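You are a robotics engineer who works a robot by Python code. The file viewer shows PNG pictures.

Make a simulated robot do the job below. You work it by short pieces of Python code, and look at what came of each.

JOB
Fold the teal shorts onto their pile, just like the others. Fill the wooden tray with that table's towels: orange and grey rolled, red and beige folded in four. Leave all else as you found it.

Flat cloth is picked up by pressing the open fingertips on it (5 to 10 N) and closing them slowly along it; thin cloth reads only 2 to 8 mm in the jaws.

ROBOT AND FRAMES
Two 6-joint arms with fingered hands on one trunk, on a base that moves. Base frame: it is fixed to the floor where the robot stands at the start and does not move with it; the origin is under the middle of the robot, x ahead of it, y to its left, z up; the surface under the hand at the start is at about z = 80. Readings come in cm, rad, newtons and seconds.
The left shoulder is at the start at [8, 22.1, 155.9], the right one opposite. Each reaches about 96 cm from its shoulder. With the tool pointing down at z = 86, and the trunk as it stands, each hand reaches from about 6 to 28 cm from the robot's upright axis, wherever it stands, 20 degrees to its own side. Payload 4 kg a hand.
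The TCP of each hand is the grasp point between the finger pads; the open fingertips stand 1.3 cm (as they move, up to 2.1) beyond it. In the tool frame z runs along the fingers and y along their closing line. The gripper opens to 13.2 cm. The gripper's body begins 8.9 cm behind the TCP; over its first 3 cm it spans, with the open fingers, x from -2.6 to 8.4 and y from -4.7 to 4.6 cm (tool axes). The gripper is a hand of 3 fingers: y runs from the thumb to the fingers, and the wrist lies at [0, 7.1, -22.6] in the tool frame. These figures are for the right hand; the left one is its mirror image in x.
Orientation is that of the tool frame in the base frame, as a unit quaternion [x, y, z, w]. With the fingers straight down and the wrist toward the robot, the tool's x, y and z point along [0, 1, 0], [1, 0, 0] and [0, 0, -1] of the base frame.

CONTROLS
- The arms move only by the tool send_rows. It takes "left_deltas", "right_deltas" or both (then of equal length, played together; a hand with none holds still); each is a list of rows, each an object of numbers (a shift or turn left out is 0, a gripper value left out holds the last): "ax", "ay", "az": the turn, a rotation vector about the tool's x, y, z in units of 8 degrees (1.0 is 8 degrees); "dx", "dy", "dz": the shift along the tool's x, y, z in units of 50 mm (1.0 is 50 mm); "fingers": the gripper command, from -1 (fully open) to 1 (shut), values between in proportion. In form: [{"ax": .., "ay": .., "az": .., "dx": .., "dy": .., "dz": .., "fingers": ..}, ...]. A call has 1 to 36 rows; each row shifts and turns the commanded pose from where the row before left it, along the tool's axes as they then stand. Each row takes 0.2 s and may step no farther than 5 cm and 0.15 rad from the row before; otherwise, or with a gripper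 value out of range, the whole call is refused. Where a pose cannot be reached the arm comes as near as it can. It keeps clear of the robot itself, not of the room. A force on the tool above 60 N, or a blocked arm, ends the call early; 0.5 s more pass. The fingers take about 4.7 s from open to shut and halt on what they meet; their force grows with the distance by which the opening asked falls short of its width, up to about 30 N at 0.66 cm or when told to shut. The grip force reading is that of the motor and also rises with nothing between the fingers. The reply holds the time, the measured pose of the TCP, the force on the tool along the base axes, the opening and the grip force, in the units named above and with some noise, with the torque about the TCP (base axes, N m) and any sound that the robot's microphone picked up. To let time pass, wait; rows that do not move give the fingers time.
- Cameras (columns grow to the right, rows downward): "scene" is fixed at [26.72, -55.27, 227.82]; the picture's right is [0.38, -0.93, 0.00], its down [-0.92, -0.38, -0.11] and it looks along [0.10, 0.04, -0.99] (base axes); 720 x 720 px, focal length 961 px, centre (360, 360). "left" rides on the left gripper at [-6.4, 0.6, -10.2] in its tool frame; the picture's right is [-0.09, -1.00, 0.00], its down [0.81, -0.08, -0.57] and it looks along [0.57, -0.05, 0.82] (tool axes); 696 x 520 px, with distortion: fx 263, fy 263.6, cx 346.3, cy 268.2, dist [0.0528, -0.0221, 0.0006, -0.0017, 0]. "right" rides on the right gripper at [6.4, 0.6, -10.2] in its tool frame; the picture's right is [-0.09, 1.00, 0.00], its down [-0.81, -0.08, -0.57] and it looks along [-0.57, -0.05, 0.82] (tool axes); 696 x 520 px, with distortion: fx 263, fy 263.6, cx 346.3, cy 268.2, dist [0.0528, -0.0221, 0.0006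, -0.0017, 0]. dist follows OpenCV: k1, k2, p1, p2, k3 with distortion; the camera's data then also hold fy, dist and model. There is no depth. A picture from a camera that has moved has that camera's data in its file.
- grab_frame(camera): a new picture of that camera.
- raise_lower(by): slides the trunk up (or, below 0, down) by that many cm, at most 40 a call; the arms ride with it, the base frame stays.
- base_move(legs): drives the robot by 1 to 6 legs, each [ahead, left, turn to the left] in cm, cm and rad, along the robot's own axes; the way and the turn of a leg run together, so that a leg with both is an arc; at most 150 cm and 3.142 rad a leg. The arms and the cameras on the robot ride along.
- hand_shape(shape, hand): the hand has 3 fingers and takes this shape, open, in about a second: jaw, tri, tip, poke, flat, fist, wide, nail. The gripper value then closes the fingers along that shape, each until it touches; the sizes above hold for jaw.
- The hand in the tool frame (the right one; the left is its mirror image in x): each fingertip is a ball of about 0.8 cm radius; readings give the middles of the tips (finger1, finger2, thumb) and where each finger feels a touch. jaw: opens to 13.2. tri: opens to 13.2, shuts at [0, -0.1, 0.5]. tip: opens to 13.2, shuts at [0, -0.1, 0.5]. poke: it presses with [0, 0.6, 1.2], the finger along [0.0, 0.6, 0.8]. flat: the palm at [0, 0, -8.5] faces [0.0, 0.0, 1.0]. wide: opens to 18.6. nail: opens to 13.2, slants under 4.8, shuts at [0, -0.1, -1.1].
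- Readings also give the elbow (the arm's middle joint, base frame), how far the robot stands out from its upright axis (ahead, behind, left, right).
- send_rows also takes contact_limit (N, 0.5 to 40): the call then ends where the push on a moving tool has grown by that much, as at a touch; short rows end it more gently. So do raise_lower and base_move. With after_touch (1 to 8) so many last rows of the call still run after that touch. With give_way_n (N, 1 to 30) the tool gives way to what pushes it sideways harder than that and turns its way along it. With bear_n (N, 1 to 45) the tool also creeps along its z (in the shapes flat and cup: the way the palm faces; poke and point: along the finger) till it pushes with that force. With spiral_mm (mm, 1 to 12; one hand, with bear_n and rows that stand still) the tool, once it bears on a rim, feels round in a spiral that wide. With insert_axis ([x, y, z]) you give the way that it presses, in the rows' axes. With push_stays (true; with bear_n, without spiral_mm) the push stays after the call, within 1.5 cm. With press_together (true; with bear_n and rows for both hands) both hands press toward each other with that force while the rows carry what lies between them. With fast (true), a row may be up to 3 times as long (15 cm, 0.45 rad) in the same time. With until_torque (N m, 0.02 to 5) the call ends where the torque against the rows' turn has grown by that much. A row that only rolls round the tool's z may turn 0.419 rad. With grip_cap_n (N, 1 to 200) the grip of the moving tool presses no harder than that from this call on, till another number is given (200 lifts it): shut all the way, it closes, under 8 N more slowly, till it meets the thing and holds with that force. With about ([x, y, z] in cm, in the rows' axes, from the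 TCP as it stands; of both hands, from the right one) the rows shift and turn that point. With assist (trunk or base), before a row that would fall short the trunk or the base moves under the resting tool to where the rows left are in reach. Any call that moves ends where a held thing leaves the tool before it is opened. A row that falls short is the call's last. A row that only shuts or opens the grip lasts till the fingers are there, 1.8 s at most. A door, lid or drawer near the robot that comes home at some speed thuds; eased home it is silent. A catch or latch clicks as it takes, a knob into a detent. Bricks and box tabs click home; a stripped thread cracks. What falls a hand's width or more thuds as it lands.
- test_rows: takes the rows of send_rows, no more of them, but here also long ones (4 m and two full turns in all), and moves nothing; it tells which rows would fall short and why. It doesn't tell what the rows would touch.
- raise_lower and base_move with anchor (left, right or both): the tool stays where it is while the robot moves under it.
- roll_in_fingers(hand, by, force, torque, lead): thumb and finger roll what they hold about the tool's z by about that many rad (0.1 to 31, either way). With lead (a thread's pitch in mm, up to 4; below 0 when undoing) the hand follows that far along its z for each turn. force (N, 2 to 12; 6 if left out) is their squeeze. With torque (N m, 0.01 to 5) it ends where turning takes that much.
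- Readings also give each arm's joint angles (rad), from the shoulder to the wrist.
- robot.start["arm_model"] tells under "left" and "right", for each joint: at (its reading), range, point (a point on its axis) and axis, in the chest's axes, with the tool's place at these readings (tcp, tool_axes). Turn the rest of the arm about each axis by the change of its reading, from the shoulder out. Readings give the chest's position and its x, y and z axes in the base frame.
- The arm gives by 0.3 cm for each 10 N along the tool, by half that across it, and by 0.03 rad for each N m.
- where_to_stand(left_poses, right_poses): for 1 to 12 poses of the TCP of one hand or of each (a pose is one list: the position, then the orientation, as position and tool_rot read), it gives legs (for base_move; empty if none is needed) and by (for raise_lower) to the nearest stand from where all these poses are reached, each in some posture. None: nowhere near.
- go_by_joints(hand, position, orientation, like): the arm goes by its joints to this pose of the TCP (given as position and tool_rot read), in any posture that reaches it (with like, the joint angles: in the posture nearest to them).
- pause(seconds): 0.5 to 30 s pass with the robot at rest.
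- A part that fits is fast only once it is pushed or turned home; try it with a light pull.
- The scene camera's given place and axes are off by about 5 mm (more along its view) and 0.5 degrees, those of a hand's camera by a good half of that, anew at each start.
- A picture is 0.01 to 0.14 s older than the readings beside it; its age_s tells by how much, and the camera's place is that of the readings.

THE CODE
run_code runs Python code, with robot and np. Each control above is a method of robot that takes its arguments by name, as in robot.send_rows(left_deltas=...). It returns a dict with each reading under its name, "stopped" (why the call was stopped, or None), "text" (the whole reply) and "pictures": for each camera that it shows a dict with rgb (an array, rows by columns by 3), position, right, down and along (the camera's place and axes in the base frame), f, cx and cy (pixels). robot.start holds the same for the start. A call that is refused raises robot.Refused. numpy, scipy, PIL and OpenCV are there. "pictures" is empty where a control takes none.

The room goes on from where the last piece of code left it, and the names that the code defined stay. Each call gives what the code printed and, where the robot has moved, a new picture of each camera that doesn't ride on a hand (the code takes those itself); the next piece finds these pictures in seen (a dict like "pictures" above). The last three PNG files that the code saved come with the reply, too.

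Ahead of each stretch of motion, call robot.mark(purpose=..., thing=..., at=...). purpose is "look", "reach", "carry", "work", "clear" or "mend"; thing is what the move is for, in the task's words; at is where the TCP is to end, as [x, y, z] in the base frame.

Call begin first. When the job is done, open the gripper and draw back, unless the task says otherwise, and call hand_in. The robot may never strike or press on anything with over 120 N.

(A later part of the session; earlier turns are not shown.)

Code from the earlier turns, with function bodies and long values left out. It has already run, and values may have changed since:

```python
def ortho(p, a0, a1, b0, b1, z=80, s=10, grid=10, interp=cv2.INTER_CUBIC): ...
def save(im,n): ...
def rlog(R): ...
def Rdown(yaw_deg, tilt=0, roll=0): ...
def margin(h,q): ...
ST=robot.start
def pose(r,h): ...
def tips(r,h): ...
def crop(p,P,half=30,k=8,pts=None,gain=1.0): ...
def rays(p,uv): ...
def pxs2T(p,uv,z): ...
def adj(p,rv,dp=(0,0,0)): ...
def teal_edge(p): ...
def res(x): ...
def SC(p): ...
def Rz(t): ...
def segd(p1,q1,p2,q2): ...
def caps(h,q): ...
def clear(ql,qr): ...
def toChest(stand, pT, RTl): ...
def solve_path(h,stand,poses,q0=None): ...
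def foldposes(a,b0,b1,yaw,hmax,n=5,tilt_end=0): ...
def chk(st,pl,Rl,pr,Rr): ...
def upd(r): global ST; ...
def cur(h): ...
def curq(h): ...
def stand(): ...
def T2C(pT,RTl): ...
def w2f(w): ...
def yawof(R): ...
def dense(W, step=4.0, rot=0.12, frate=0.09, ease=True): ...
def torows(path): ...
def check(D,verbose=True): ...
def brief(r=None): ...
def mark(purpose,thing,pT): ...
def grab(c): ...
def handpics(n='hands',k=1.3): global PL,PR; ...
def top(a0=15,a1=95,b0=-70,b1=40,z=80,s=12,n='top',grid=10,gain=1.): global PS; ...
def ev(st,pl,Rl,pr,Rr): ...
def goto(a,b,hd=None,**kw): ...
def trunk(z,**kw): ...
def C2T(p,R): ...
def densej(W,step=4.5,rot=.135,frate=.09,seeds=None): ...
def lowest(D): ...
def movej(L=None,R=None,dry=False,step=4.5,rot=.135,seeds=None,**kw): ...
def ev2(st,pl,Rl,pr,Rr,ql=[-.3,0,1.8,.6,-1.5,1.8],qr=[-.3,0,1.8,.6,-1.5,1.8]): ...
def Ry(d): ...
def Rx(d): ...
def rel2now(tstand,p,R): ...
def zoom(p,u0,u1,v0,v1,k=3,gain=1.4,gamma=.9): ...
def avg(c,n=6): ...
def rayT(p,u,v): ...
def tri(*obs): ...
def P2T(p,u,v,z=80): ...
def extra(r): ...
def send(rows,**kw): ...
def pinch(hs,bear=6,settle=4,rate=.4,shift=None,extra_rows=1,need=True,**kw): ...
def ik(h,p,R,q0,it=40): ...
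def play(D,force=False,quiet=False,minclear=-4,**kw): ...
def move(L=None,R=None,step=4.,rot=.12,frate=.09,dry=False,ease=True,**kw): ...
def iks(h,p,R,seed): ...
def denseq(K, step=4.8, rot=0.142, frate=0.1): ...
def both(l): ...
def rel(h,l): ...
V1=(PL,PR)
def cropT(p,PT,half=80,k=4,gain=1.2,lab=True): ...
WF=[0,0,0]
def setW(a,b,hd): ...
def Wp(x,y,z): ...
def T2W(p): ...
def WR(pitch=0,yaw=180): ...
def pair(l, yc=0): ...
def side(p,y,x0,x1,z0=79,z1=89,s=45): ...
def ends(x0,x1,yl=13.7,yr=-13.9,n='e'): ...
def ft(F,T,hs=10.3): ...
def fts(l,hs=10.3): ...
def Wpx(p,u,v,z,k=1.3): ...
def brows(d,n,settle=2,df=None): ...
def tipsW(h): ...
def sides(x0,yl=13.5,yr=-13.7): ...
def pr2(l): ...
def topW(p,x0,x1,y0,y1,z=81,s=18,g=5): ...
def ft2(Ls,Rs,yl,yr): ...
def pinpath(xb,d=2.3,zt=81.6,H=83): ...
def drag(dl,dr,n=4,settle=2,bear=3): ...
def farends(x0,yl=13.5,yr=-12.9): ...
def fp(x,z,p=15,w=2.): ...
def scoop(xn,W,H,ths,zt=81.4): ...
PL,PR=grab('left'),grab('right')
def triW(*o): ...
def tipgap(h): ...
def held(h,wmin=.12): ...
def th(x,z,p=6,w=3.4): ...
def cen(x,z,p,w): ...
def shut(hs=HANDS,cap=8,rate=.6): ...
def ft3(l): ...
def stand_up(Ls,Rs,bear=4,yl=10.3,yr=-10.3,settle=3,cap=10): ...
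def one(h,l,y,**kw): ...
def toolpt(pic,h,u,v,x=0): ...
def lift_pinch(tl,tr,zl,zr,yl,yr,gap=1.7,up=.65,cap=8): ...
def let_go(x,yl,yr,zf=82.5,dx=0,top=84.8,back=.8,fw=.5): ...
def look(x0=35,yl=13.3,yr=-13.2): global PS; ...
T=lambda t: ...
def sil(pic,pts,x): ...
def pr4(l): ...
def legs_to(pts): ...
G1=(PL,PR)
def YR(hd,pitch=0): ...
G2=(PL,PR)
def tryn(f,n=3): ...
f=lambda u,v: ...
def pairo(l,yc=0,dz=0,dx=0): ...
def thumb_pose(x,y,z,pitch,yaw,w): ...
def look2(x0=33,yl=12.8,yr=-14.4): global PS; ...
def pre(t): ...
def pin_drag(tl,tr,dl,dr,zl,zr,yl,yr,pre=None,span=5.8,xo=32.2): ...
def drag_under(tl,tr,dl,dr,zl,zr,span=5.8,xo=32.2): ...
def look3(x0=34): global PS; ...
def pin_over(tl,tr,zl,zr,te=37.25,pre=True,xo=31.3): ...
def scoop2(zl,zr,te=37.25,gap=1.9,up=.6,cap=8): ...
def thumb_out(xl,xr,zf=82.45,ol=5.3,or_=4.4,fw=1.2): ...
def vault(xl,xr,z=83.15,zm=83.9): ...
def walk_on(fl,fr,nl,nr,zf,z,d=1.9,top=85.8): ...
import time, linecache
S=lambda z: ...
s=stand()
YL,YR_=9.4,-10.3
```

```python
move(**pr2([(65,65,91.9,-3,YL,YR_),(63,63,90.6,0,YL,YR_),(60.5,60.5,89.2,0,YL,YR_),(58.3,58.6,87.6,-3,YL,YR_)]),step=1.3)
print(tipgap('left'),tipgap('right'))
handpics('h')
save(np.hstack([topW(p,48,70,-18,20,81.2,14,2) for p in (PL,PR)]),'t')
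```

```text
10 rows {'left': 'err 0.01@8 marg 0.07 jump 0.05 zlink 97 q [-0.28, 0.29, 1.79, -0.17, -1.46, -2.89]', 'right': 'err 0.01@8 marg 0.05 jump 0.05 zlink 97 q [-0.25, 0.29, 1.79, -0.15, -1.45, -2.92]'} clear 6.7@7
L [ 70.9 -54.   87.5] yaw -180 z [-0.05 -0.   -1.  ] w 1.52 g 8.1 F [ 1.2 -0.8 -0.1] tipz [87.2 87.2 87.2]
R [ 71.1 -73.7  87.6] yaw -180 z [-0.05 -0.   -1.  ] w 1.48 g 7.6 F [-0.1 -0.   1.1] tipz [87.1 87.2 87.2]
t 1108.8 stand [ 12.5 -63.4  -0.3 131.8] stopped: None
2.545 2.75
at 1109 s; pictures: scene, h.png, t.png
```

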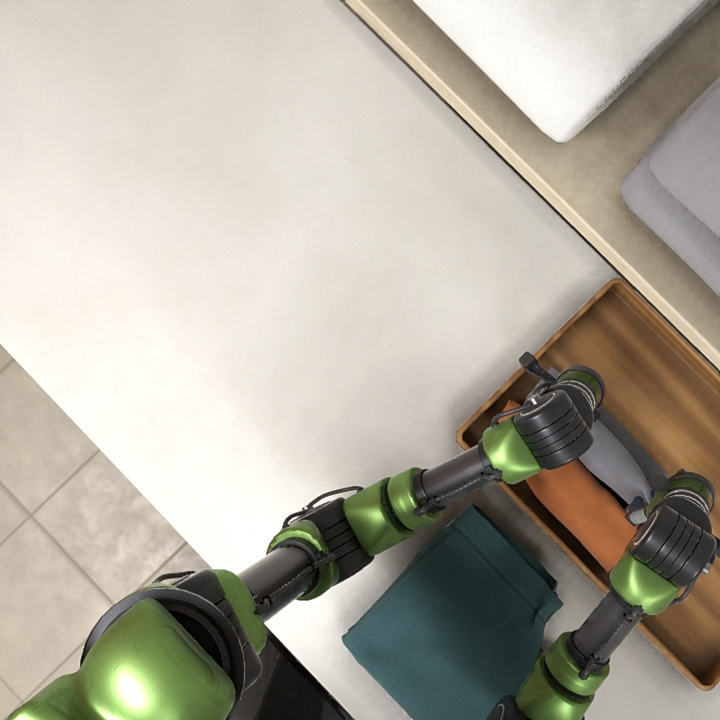

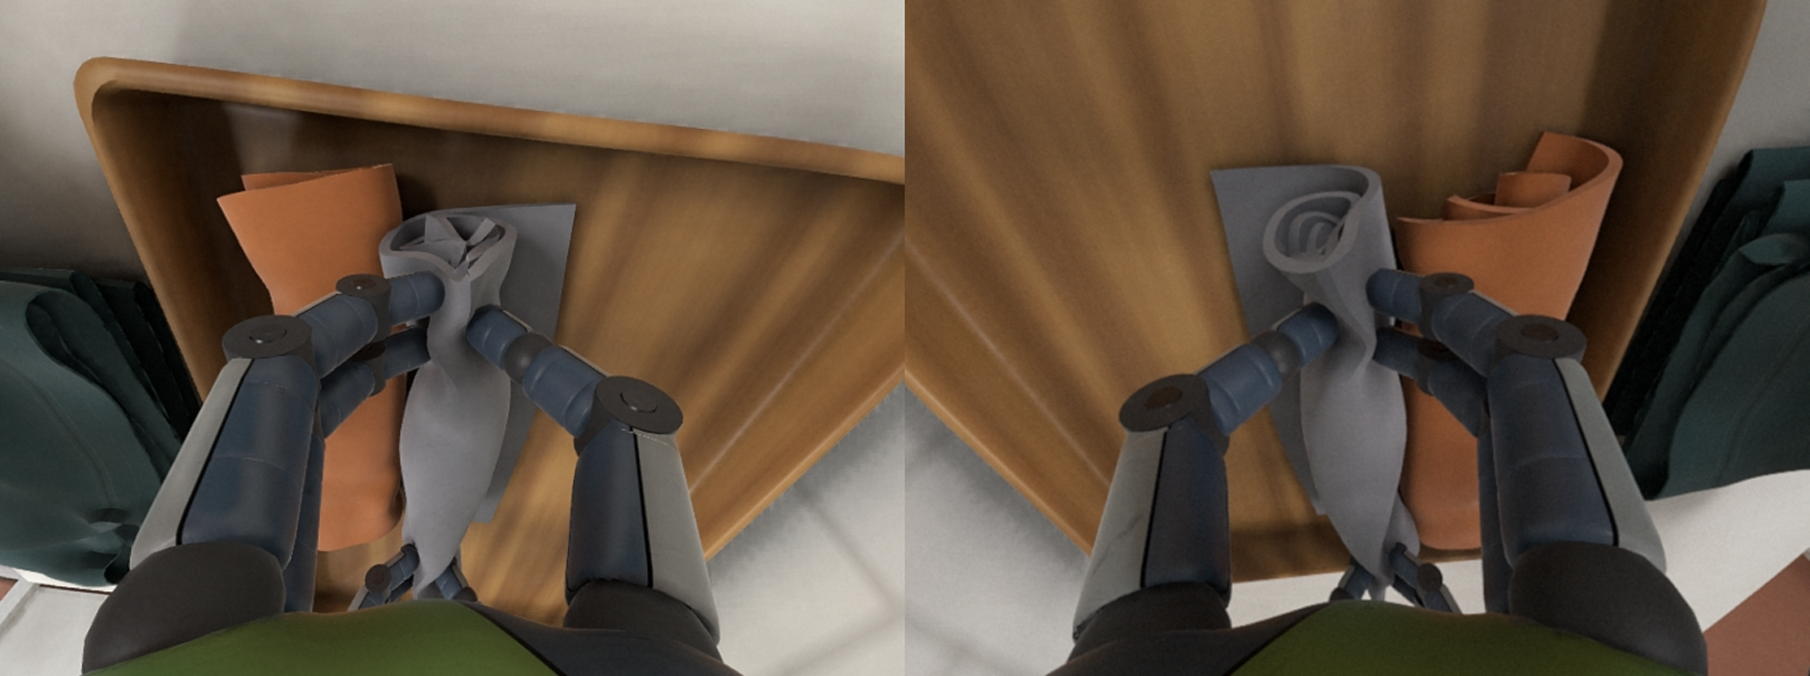

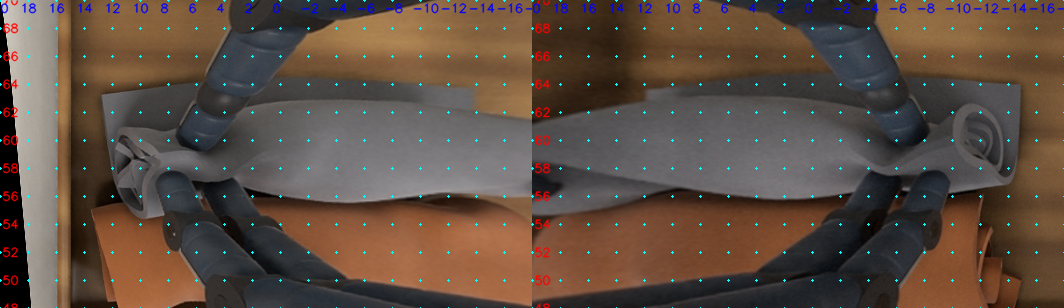

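```python
mark('work','grey towel',Wp(61.3,YR_,84.3))
l=[((57.6,86.5),(57.9,86.5),-16,YL,YR_),((58.4,85.9),(58.8,85.9),-32,YL,YR_),((59.9,85.2),(60.3,85.2),-44,YL,YR_),((61.0,84.3),(61.4,84.3),-46,YL,YR_)]
D=move(**pr4(l),step=1.2,dry=True)
```

```text
10 rows {'left': 'err 0.01@7 marg 0.06 jump 0.23 zlink 97 q [-0.2, 0.89, 0.61, 0.02, -1.6, -2.94]', 'right': 'err 0.01@7 marg 0.03 jump 0.24 zlink 97 q [-0.18, 0.91, 0.57, 0.02, -1.59, -2.97]'} clear 6.6@0
every row is in reach
at 1109 s; pictures: scene
```

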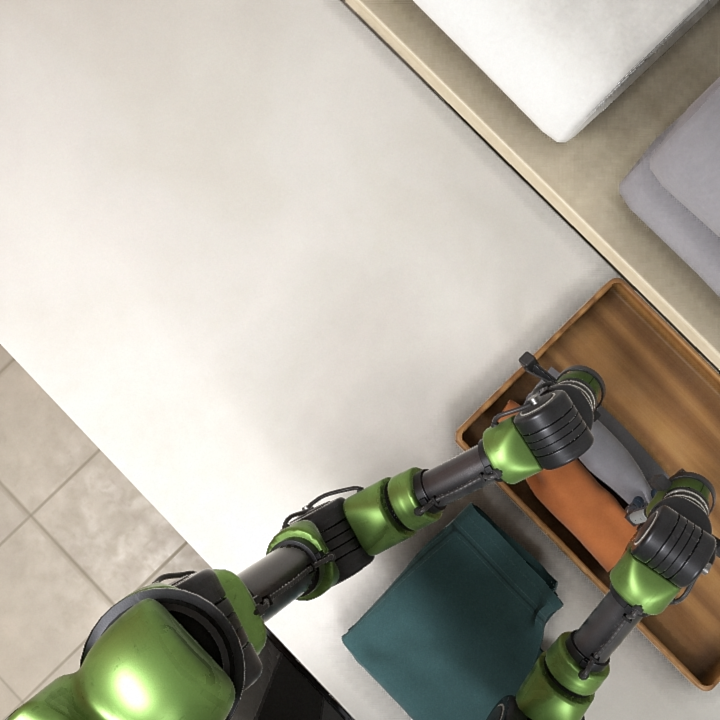

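```python
move(**pr4(l),step=1.2)
print(tipsW('left'),tipsW('right'),tipgap('left'),tipgap('right'))
handpics('h'); PS=grab('scene')
save(np.hstack([topW(p,48,70,-18,20,81.2,14,2) for p in (PS,PL,PR)]),'t')
save(np.hstack([zoom(PL,270,490,70,270,4,1.7),zoom(PR,210,430,70,270,4,1.7)]),'z')
```

```text
10 rows {'left': 'err 0.01@7 marg 0.06 jump 0.23 zlink 97 q [-0.2, 0.89, 0.61, 0.02, -1.6, -2.94]', 'right': 'err 0.01@7 marg 0.03 jump 0.24 zlink 97 q [-0.18, 0.91, 0.57, 0.02, -1.59, -2.97]'} clear 6.6@0
L [ 73.5 -54.1  84.3] yaw 180 z [-0.72  0.   -0.69] w 1.36 g 8.0 F [ 0.1 -0.8  3.4] tipz [84.8 84.8 83. ]
R [ 74.  -73.7  84.2] yaw -180 z [-0.72 -0.   -0.69] w 1.44 g 8.6 F [ 0.3 -2.2  1.7] tipz [84.8 84.9 83.1]
t 1111.3 stand [ 12.5 -63.4  -0.3 131.8] stopped: None
[[60.  10.5 84.8]
 [59.9  8.2 84.8]
 [61.8  9.4 83. ]] [[ 60.1 -11.5  84.8]
 [ 60.3  -9.   84.9]
 [ 62.3 -10.3  83.1]] 2.585 2.73
at 1111 s; pictures: scene, h.png, t.png, z.png
```

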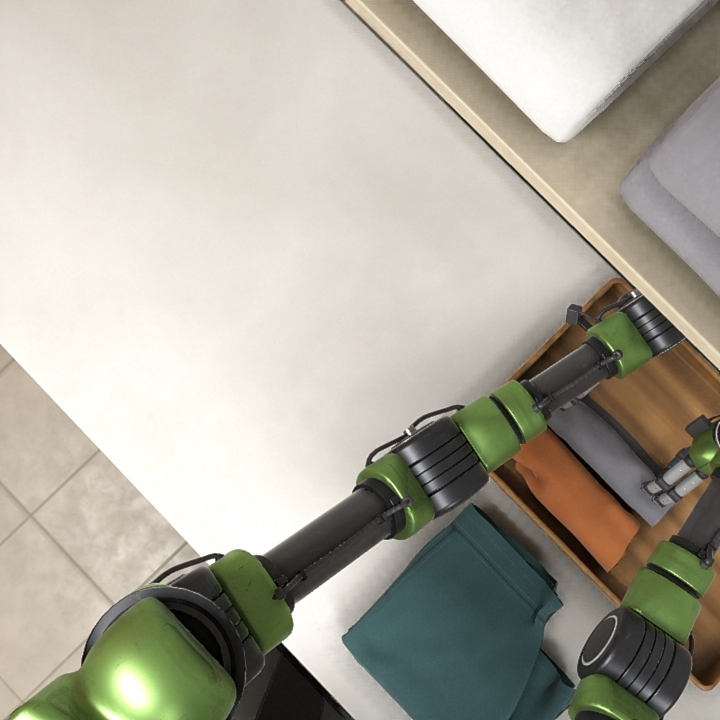

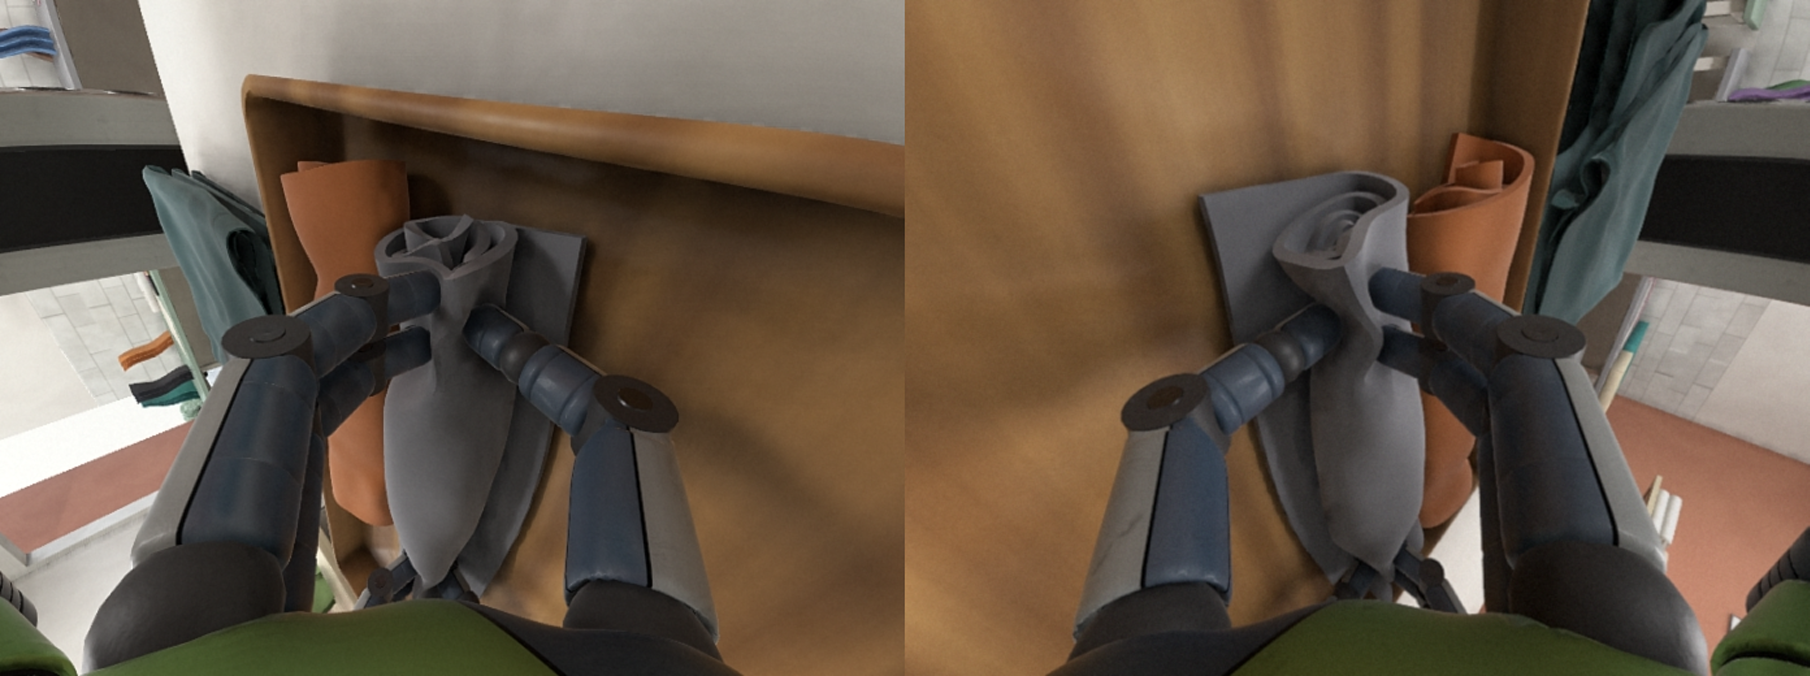

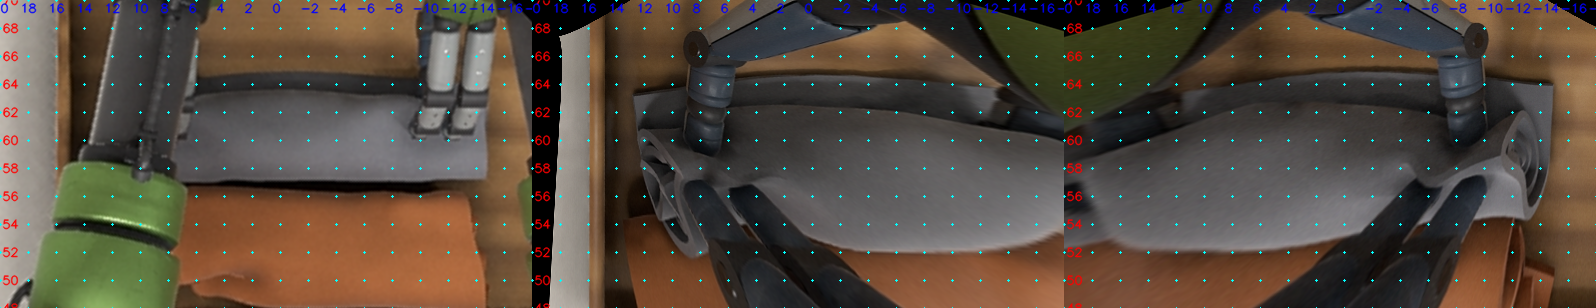

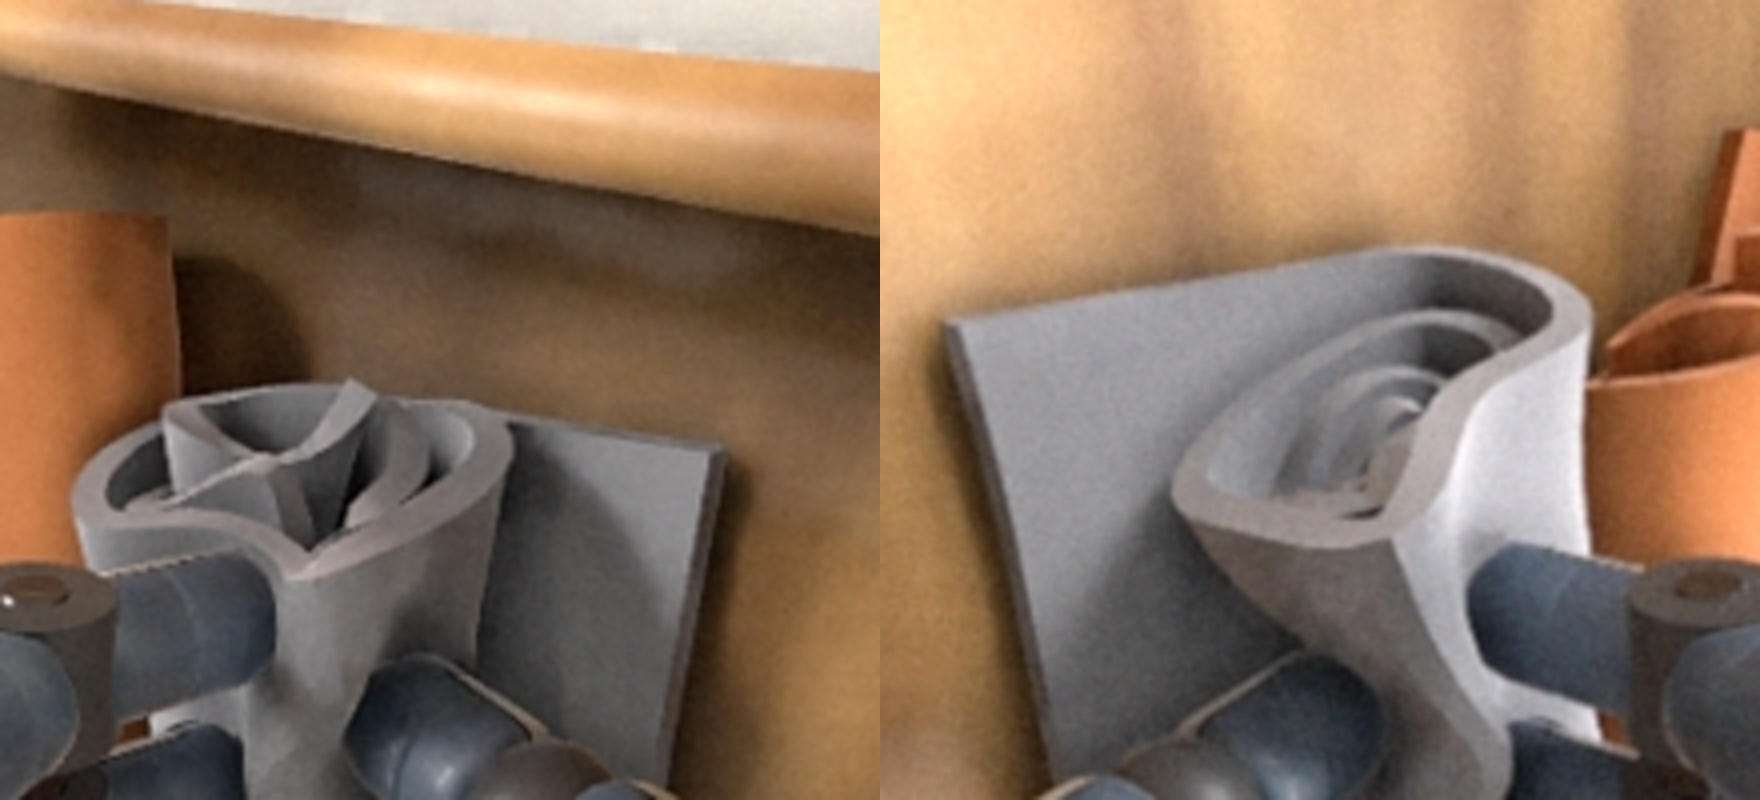

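```python
mark('clear','grey towel',Wp(65,YR_,89))
S=lambda d:[((60.7+d,84.6),(63.1+d,82.65)),((61.6+d,84.4),(65.2+d,82.5)),((62.2+d,84.3),(67.2+d,82.8))]
tryn(lambda: move(**ft2(S(0),S(.4),YL,YR_),step=1.2,frate=.07,quiet=True))
print(tipsW('left'),tipsW('right'),ST['left_wrist_force'],ST['right_wrist_force'])
handpics('h'); PS=grab('scene')
save(np.hstack([topW(p,48,70,-18,20,82.5,14,2) for p in (PS,PL,PR)]),'t')
save(np.hstack([zoom(PL,270,490,70,270,4,1.7),zoom(PR,210,430,70,270,4,1.7)]),'z')
```

```text
[[62.  10.6 84.3]
 [62.   8.2 84.3]
 [67.3  9.4 82.8]] [[ 62.3 -11.5  84.3]
 [ 62.3  -9.1  84.3]
 [ 67.6 -10.3  82.8]] [-1.0, -0.1, 1.9] [-0.9, -0.3, 2.0]
at 1114 s; pictures: scene, h.png, t.png, z.png
```

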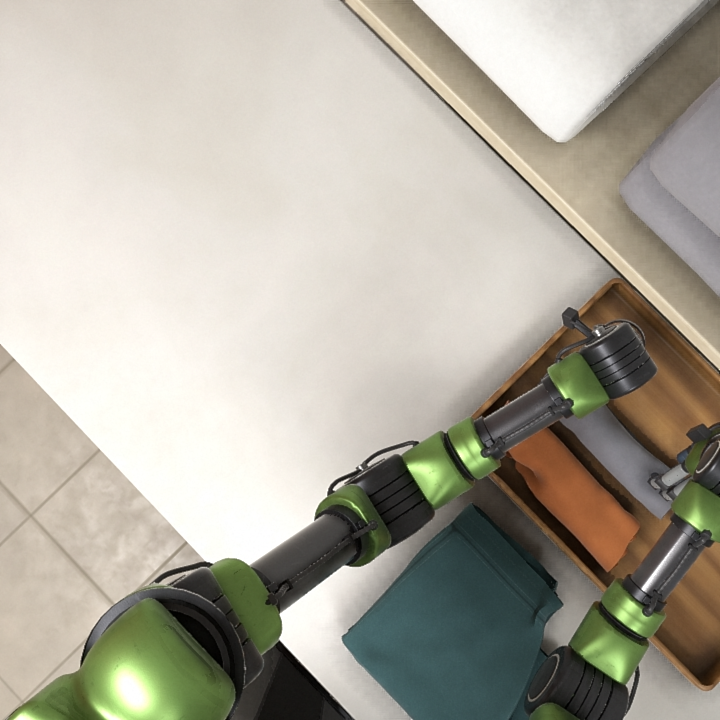

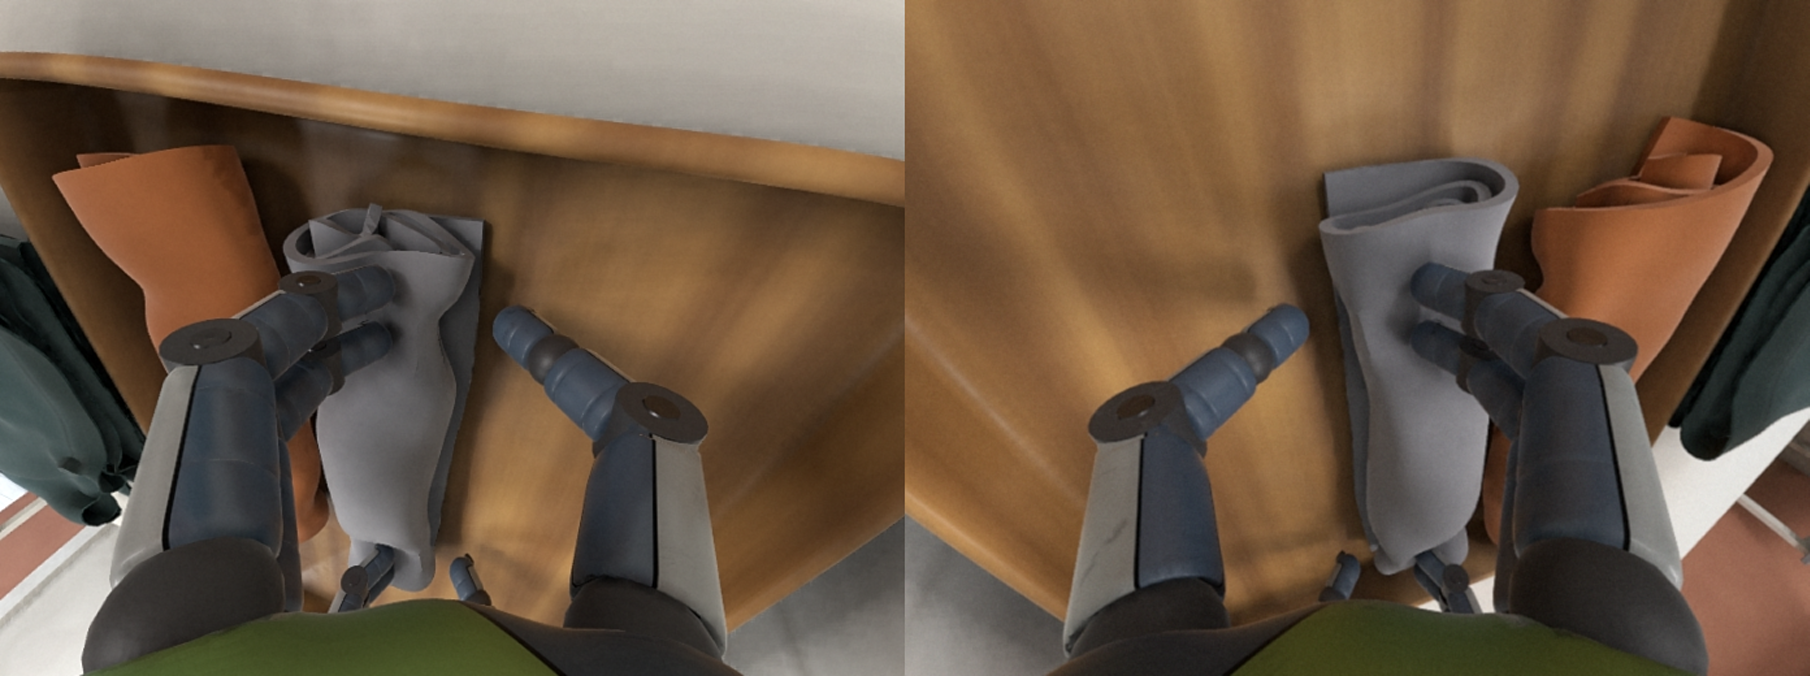

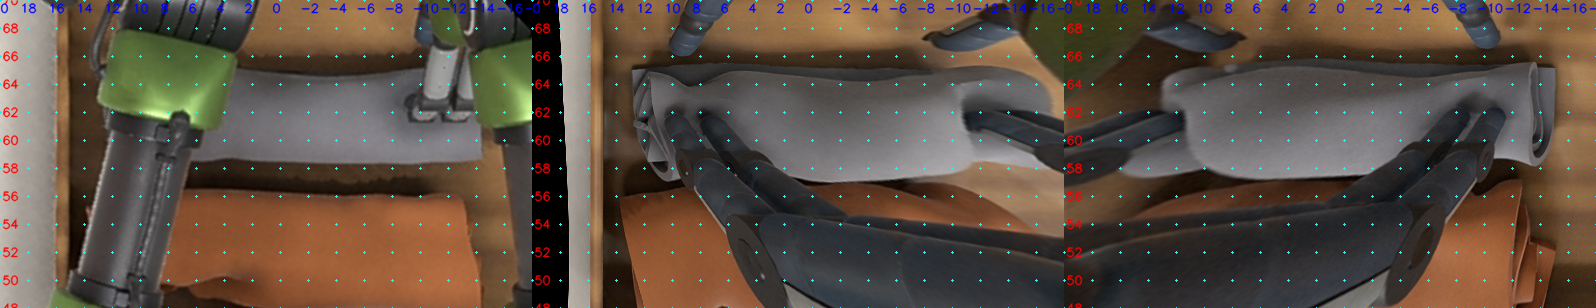

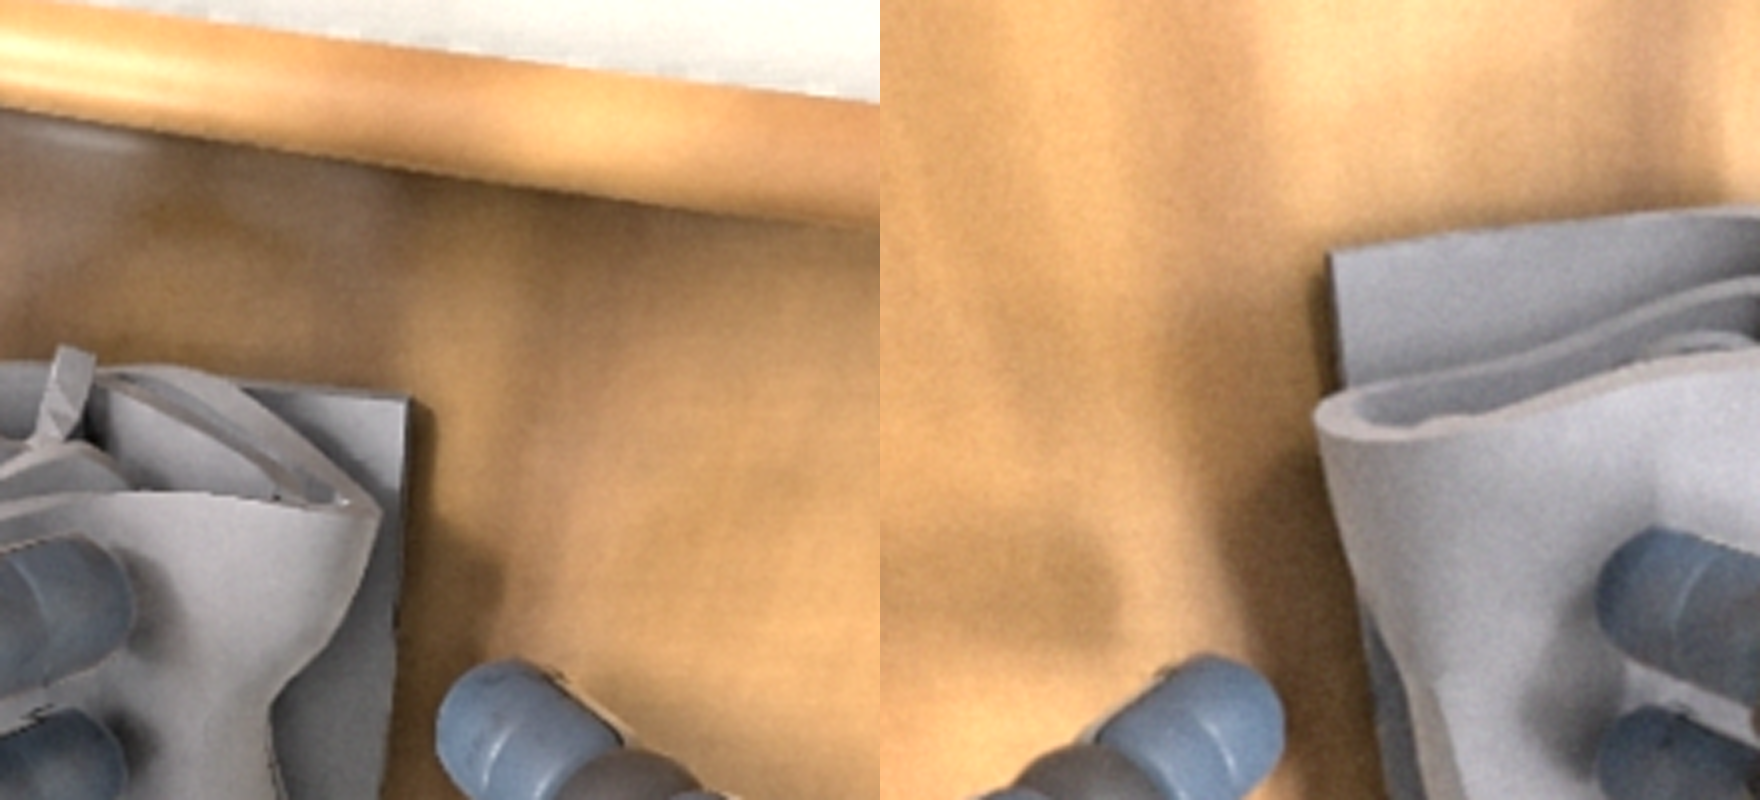

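```python
mark('carry','grey towel',Wp(62,YR_,83.5))
S=lambda d:[((62.0+d,83.85),(66.3+d,82.7)),((59.8+d,83.85),(63.9+d,82.7))]
tryn(lambda: move(**ft2(S(0),S(.3),YL,YR_),step=.9,frate=.07,quiet=True))
print(tipsW('left'),tipsW('right'),ST['left_wrist_force'],ST['right_wrist_force'])
mark('clear','grey towel',Wp(62.5,YR_,92))
S=lambda d:[((60.0+d,85.0),(65.2+d,83.6)),((60.0+d,87.2),(65.5+d,86.5)),((60+d,92),(65+d,92))]
tryn(lambda: move(**ft2(S(0),S(.3),YL,YR_),step=[1,1.3,2.5],frate=.07,quiet=True))
handpics('h'); PS=grab('scene')
save(np.hstack([topW(p,44,72,-18,20,83,14,2) for p in (PS,PL,PR)]),'t')
```

```text
[[59.8 10.6 83.7]
 [59.8  8.2 83.8]
 [64.2  9.4 82.8]] [[ 60.2 -11.5  83.9]
 [ 60.3  -9.1  83.9]
 [ 64.6 -10.3  82.8]] [1.5, -2.1, 3.4] [2.2, -1.2, 4.1]
at 1119 s; pictures: scene, h.png, t.png
```

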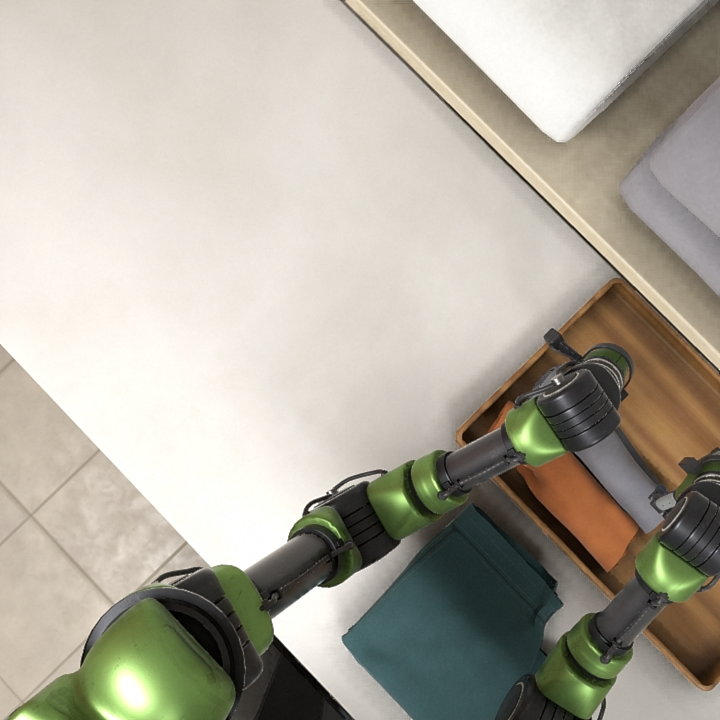

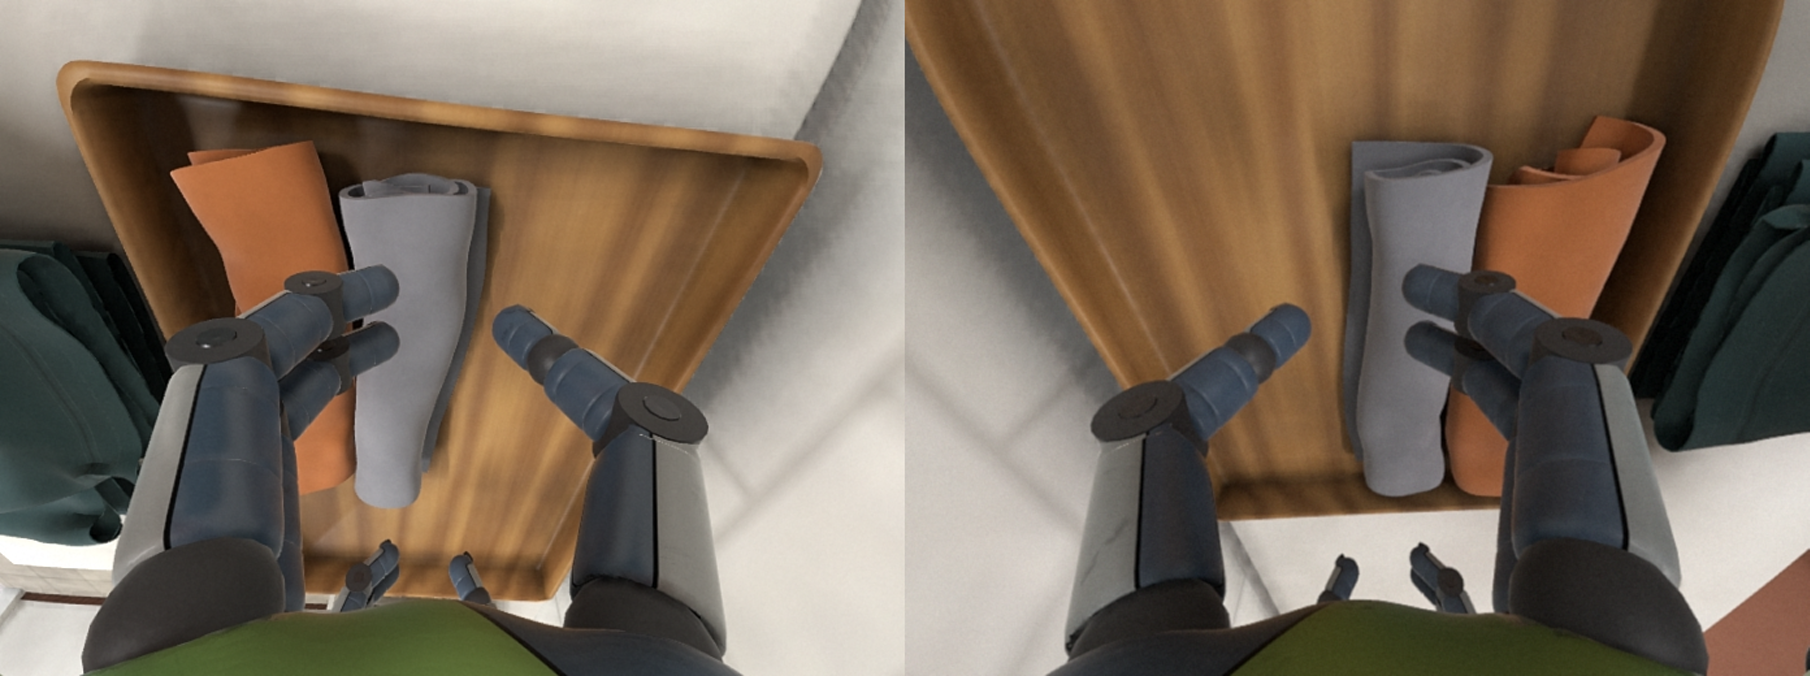

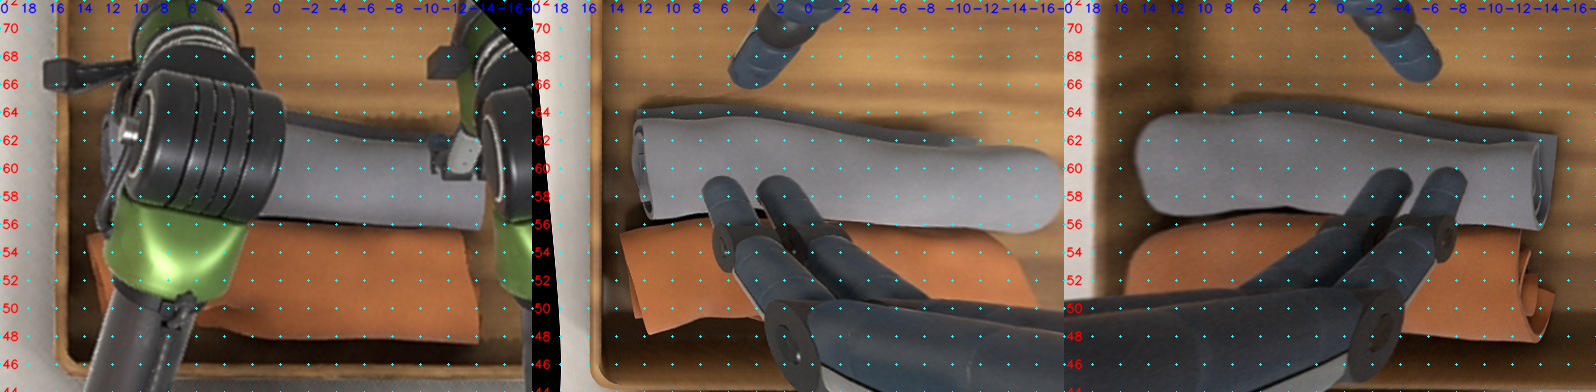

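```python
src={k:''.join(linecache.cache[k][2]) for k in linecache.cache if str(k).startswith('code')}
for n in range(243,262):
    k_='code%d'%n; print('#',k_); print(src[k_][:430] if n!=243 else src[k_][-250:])
save(np.hstack([ortho(V1[0],20,95,35,85,z=82,s=12,grid=5),ortho(V1[1],20,95,35,85,z=82,s=12,grid=5)]),'o')
```

```text
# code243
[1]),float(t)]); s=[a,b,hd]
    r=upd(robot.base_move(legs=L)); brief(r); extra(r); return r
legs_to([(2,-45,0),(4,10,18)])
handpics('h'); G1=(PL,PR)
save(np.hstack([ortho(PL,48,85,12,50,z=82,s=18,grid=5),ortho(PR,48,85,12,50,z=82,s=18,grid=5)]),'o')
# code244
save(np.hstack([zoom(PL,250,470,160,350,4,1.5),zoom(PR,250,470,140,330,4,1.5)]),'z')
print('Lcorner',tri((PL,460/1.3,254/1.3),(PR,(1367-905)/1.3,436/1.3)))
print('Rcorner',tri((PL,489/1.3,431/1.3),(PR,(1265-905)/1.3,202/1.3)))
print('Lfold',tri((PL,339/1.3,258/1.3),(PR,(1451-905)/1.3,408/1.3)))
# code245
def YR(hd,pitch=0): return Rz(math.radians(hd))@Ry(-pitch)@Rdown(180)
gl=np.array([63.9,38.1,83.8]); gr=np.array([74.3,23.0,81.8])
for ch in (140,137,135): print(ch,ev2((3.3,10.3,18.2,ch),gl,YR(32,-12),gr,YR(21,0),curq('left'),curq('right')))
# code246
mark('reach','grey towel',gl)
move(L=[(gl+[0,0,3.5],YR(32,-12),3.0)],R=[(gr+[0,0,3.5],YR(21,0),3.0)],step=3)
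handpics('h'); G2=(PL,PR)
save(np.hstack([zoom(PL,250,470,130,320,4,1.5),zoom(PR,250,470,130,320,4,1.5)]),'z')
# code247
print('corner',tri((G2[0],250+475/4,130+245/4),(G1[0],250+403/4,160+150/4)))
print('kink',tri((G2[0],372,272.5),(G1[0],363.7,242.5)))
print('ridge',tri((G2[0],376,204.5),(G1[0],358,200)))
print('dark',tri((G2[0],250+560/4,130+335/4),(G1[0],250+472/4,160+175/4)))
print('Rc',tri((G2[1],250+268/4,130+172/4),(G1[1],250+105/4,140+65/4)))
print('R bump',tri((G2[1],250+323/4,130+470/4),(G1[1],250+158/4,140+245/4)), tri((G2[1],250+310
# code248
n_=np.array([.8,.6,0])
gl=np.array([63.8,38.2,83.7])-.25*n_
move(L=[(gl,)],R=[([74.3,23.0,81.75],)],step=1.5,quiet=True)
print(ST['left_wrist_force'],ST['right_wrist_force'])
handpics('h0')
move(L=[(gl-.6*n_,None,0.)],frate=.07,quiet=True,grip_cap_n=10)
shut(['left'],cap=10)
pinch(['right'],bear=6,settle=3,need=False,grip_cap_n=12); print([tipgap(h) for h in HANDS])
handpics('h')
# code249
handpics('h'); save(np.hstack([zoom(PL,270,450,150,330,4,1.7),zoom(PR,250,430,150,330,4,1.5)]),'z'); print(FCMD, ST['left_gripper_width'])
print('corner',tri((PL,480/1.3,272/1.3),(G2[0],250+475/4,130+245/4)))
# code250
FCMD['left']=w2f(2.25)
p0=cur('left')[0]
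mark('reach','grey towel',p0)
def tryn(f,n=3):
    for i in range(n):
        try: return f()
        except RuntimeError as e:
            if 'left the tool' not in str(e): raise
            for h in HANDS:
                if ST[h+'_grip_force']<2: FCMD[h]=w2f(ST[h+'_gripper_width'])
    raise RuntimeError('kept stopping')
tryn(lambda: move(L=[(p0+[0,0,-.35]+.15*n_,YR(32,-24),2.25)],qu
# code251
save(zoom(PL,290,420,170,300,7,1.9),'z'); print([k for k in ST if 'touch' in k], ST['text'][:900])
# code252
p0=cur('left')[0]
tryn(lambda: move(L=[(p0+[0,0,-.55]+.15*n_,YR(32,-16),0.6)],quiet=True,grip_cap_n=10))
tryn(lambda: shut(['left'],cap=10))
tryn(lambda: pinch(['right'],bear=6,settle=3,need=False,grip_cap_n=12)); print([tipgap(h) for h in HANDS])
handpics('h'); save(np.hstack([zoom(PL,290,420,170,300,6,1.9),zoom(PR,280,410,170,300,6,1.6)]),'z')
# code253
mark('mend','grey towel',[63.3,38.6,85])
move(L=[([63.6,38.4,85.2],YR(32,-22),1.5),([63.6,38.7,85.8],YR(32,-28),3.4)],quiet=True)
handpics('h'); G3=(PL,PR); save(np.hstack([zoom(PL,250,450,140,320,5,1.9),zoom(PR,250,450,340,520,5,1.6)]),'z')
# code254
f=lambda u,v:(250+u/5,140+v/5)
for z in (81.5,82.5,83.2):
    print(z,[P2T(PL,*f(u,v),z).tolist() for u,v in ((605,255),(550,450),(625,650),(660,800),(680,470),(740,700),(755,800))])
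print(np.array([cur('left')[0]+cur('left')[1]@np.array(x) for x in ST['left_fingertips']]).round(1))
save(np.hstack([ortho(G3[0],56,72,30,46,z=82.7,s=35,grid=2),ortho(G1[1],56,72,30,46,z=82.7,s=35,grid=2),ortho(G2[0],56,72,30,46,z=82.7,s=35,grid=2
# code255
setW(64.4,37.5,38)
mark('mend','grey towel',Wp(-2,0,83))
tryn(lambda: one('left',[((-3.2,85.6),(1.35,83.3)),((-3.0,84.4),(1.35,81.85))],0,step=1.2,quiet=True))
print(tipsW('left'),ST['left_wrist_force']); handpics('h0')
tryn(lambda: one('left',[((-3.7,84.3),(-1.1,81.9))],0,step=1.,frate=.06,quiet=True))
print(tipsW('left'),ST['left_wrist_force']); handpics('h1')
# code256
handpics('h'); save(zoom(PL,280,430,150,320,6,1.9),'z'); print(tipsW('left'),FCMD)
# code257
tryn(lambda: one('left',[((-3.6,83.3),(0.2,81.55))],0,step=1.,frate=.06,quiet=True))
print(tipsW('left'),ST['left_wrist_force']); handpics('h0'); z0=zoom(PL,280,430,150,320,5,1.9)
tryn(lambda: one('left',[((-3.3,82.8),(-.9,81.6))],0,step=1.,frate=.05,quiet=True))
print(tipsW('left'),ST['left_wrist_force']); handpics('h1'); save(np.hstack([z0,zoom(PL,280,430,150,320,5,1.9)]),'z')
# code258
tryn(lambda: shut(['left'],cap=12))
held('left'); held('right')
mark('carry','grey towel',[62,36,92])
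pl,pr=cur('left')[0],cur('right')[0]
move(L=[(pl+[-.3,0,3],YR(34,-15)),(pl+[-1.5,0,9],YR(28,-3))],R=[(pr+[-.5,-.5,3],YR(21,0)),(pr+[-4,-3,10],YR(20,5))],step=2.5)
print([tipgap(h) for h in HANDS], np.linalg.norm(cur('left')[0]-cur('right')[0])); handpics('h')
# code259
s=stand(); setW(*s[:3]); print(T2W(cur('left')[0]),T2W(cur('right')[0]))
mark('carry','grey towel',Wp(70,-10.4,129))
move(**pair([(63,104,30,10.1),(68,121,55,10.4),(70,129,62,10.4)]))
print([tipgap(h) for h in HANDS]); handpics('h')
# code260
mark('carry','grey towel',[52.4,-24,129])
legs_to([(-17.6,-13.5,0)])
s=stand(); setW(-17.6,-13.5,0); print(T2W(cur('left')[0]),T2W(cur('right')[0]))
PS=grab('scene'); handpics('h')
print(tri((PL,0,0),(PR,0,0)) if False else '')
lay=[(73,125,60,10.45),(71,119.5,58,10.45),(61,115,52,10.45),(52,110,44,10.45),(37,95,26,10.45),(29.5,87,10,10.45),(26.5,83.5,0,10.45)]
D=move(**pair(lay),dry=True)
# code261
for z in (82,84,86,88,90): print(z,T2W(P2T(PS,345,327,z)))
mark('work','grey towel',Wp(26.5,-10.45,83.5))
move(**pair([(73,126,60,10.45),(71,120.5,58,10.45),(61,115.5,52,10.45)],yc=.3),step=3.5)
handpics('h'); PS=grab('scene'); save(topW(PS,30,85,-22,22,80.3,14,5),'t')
at 1119 s; pictures: o.png
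```

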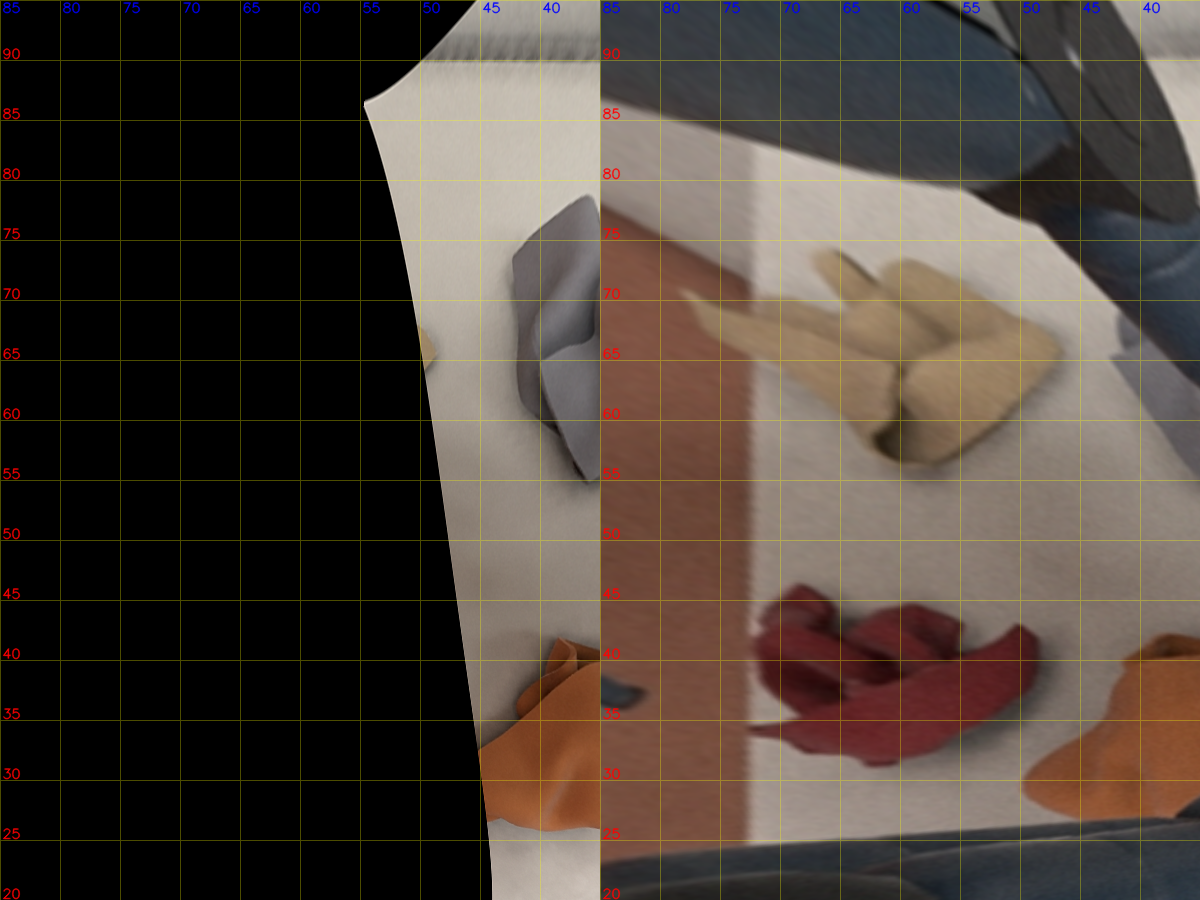

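```python
save(np.hstack([G1[0]['rgb'],G1[1]['rgb']]),'a')
save(np.hstack([G2[0]['rgb'],G2[1]['rgb']]),'b')
save(np.hstack([ortho(G1[1],22,82,42,80,z=82,s=14,grid=5),ortho(G2[1],22,82,42,80,z=82,s=14,grid=5)]),'o')
```

```text
at 1119 s; pictures: a.png, b.png, o.png
```

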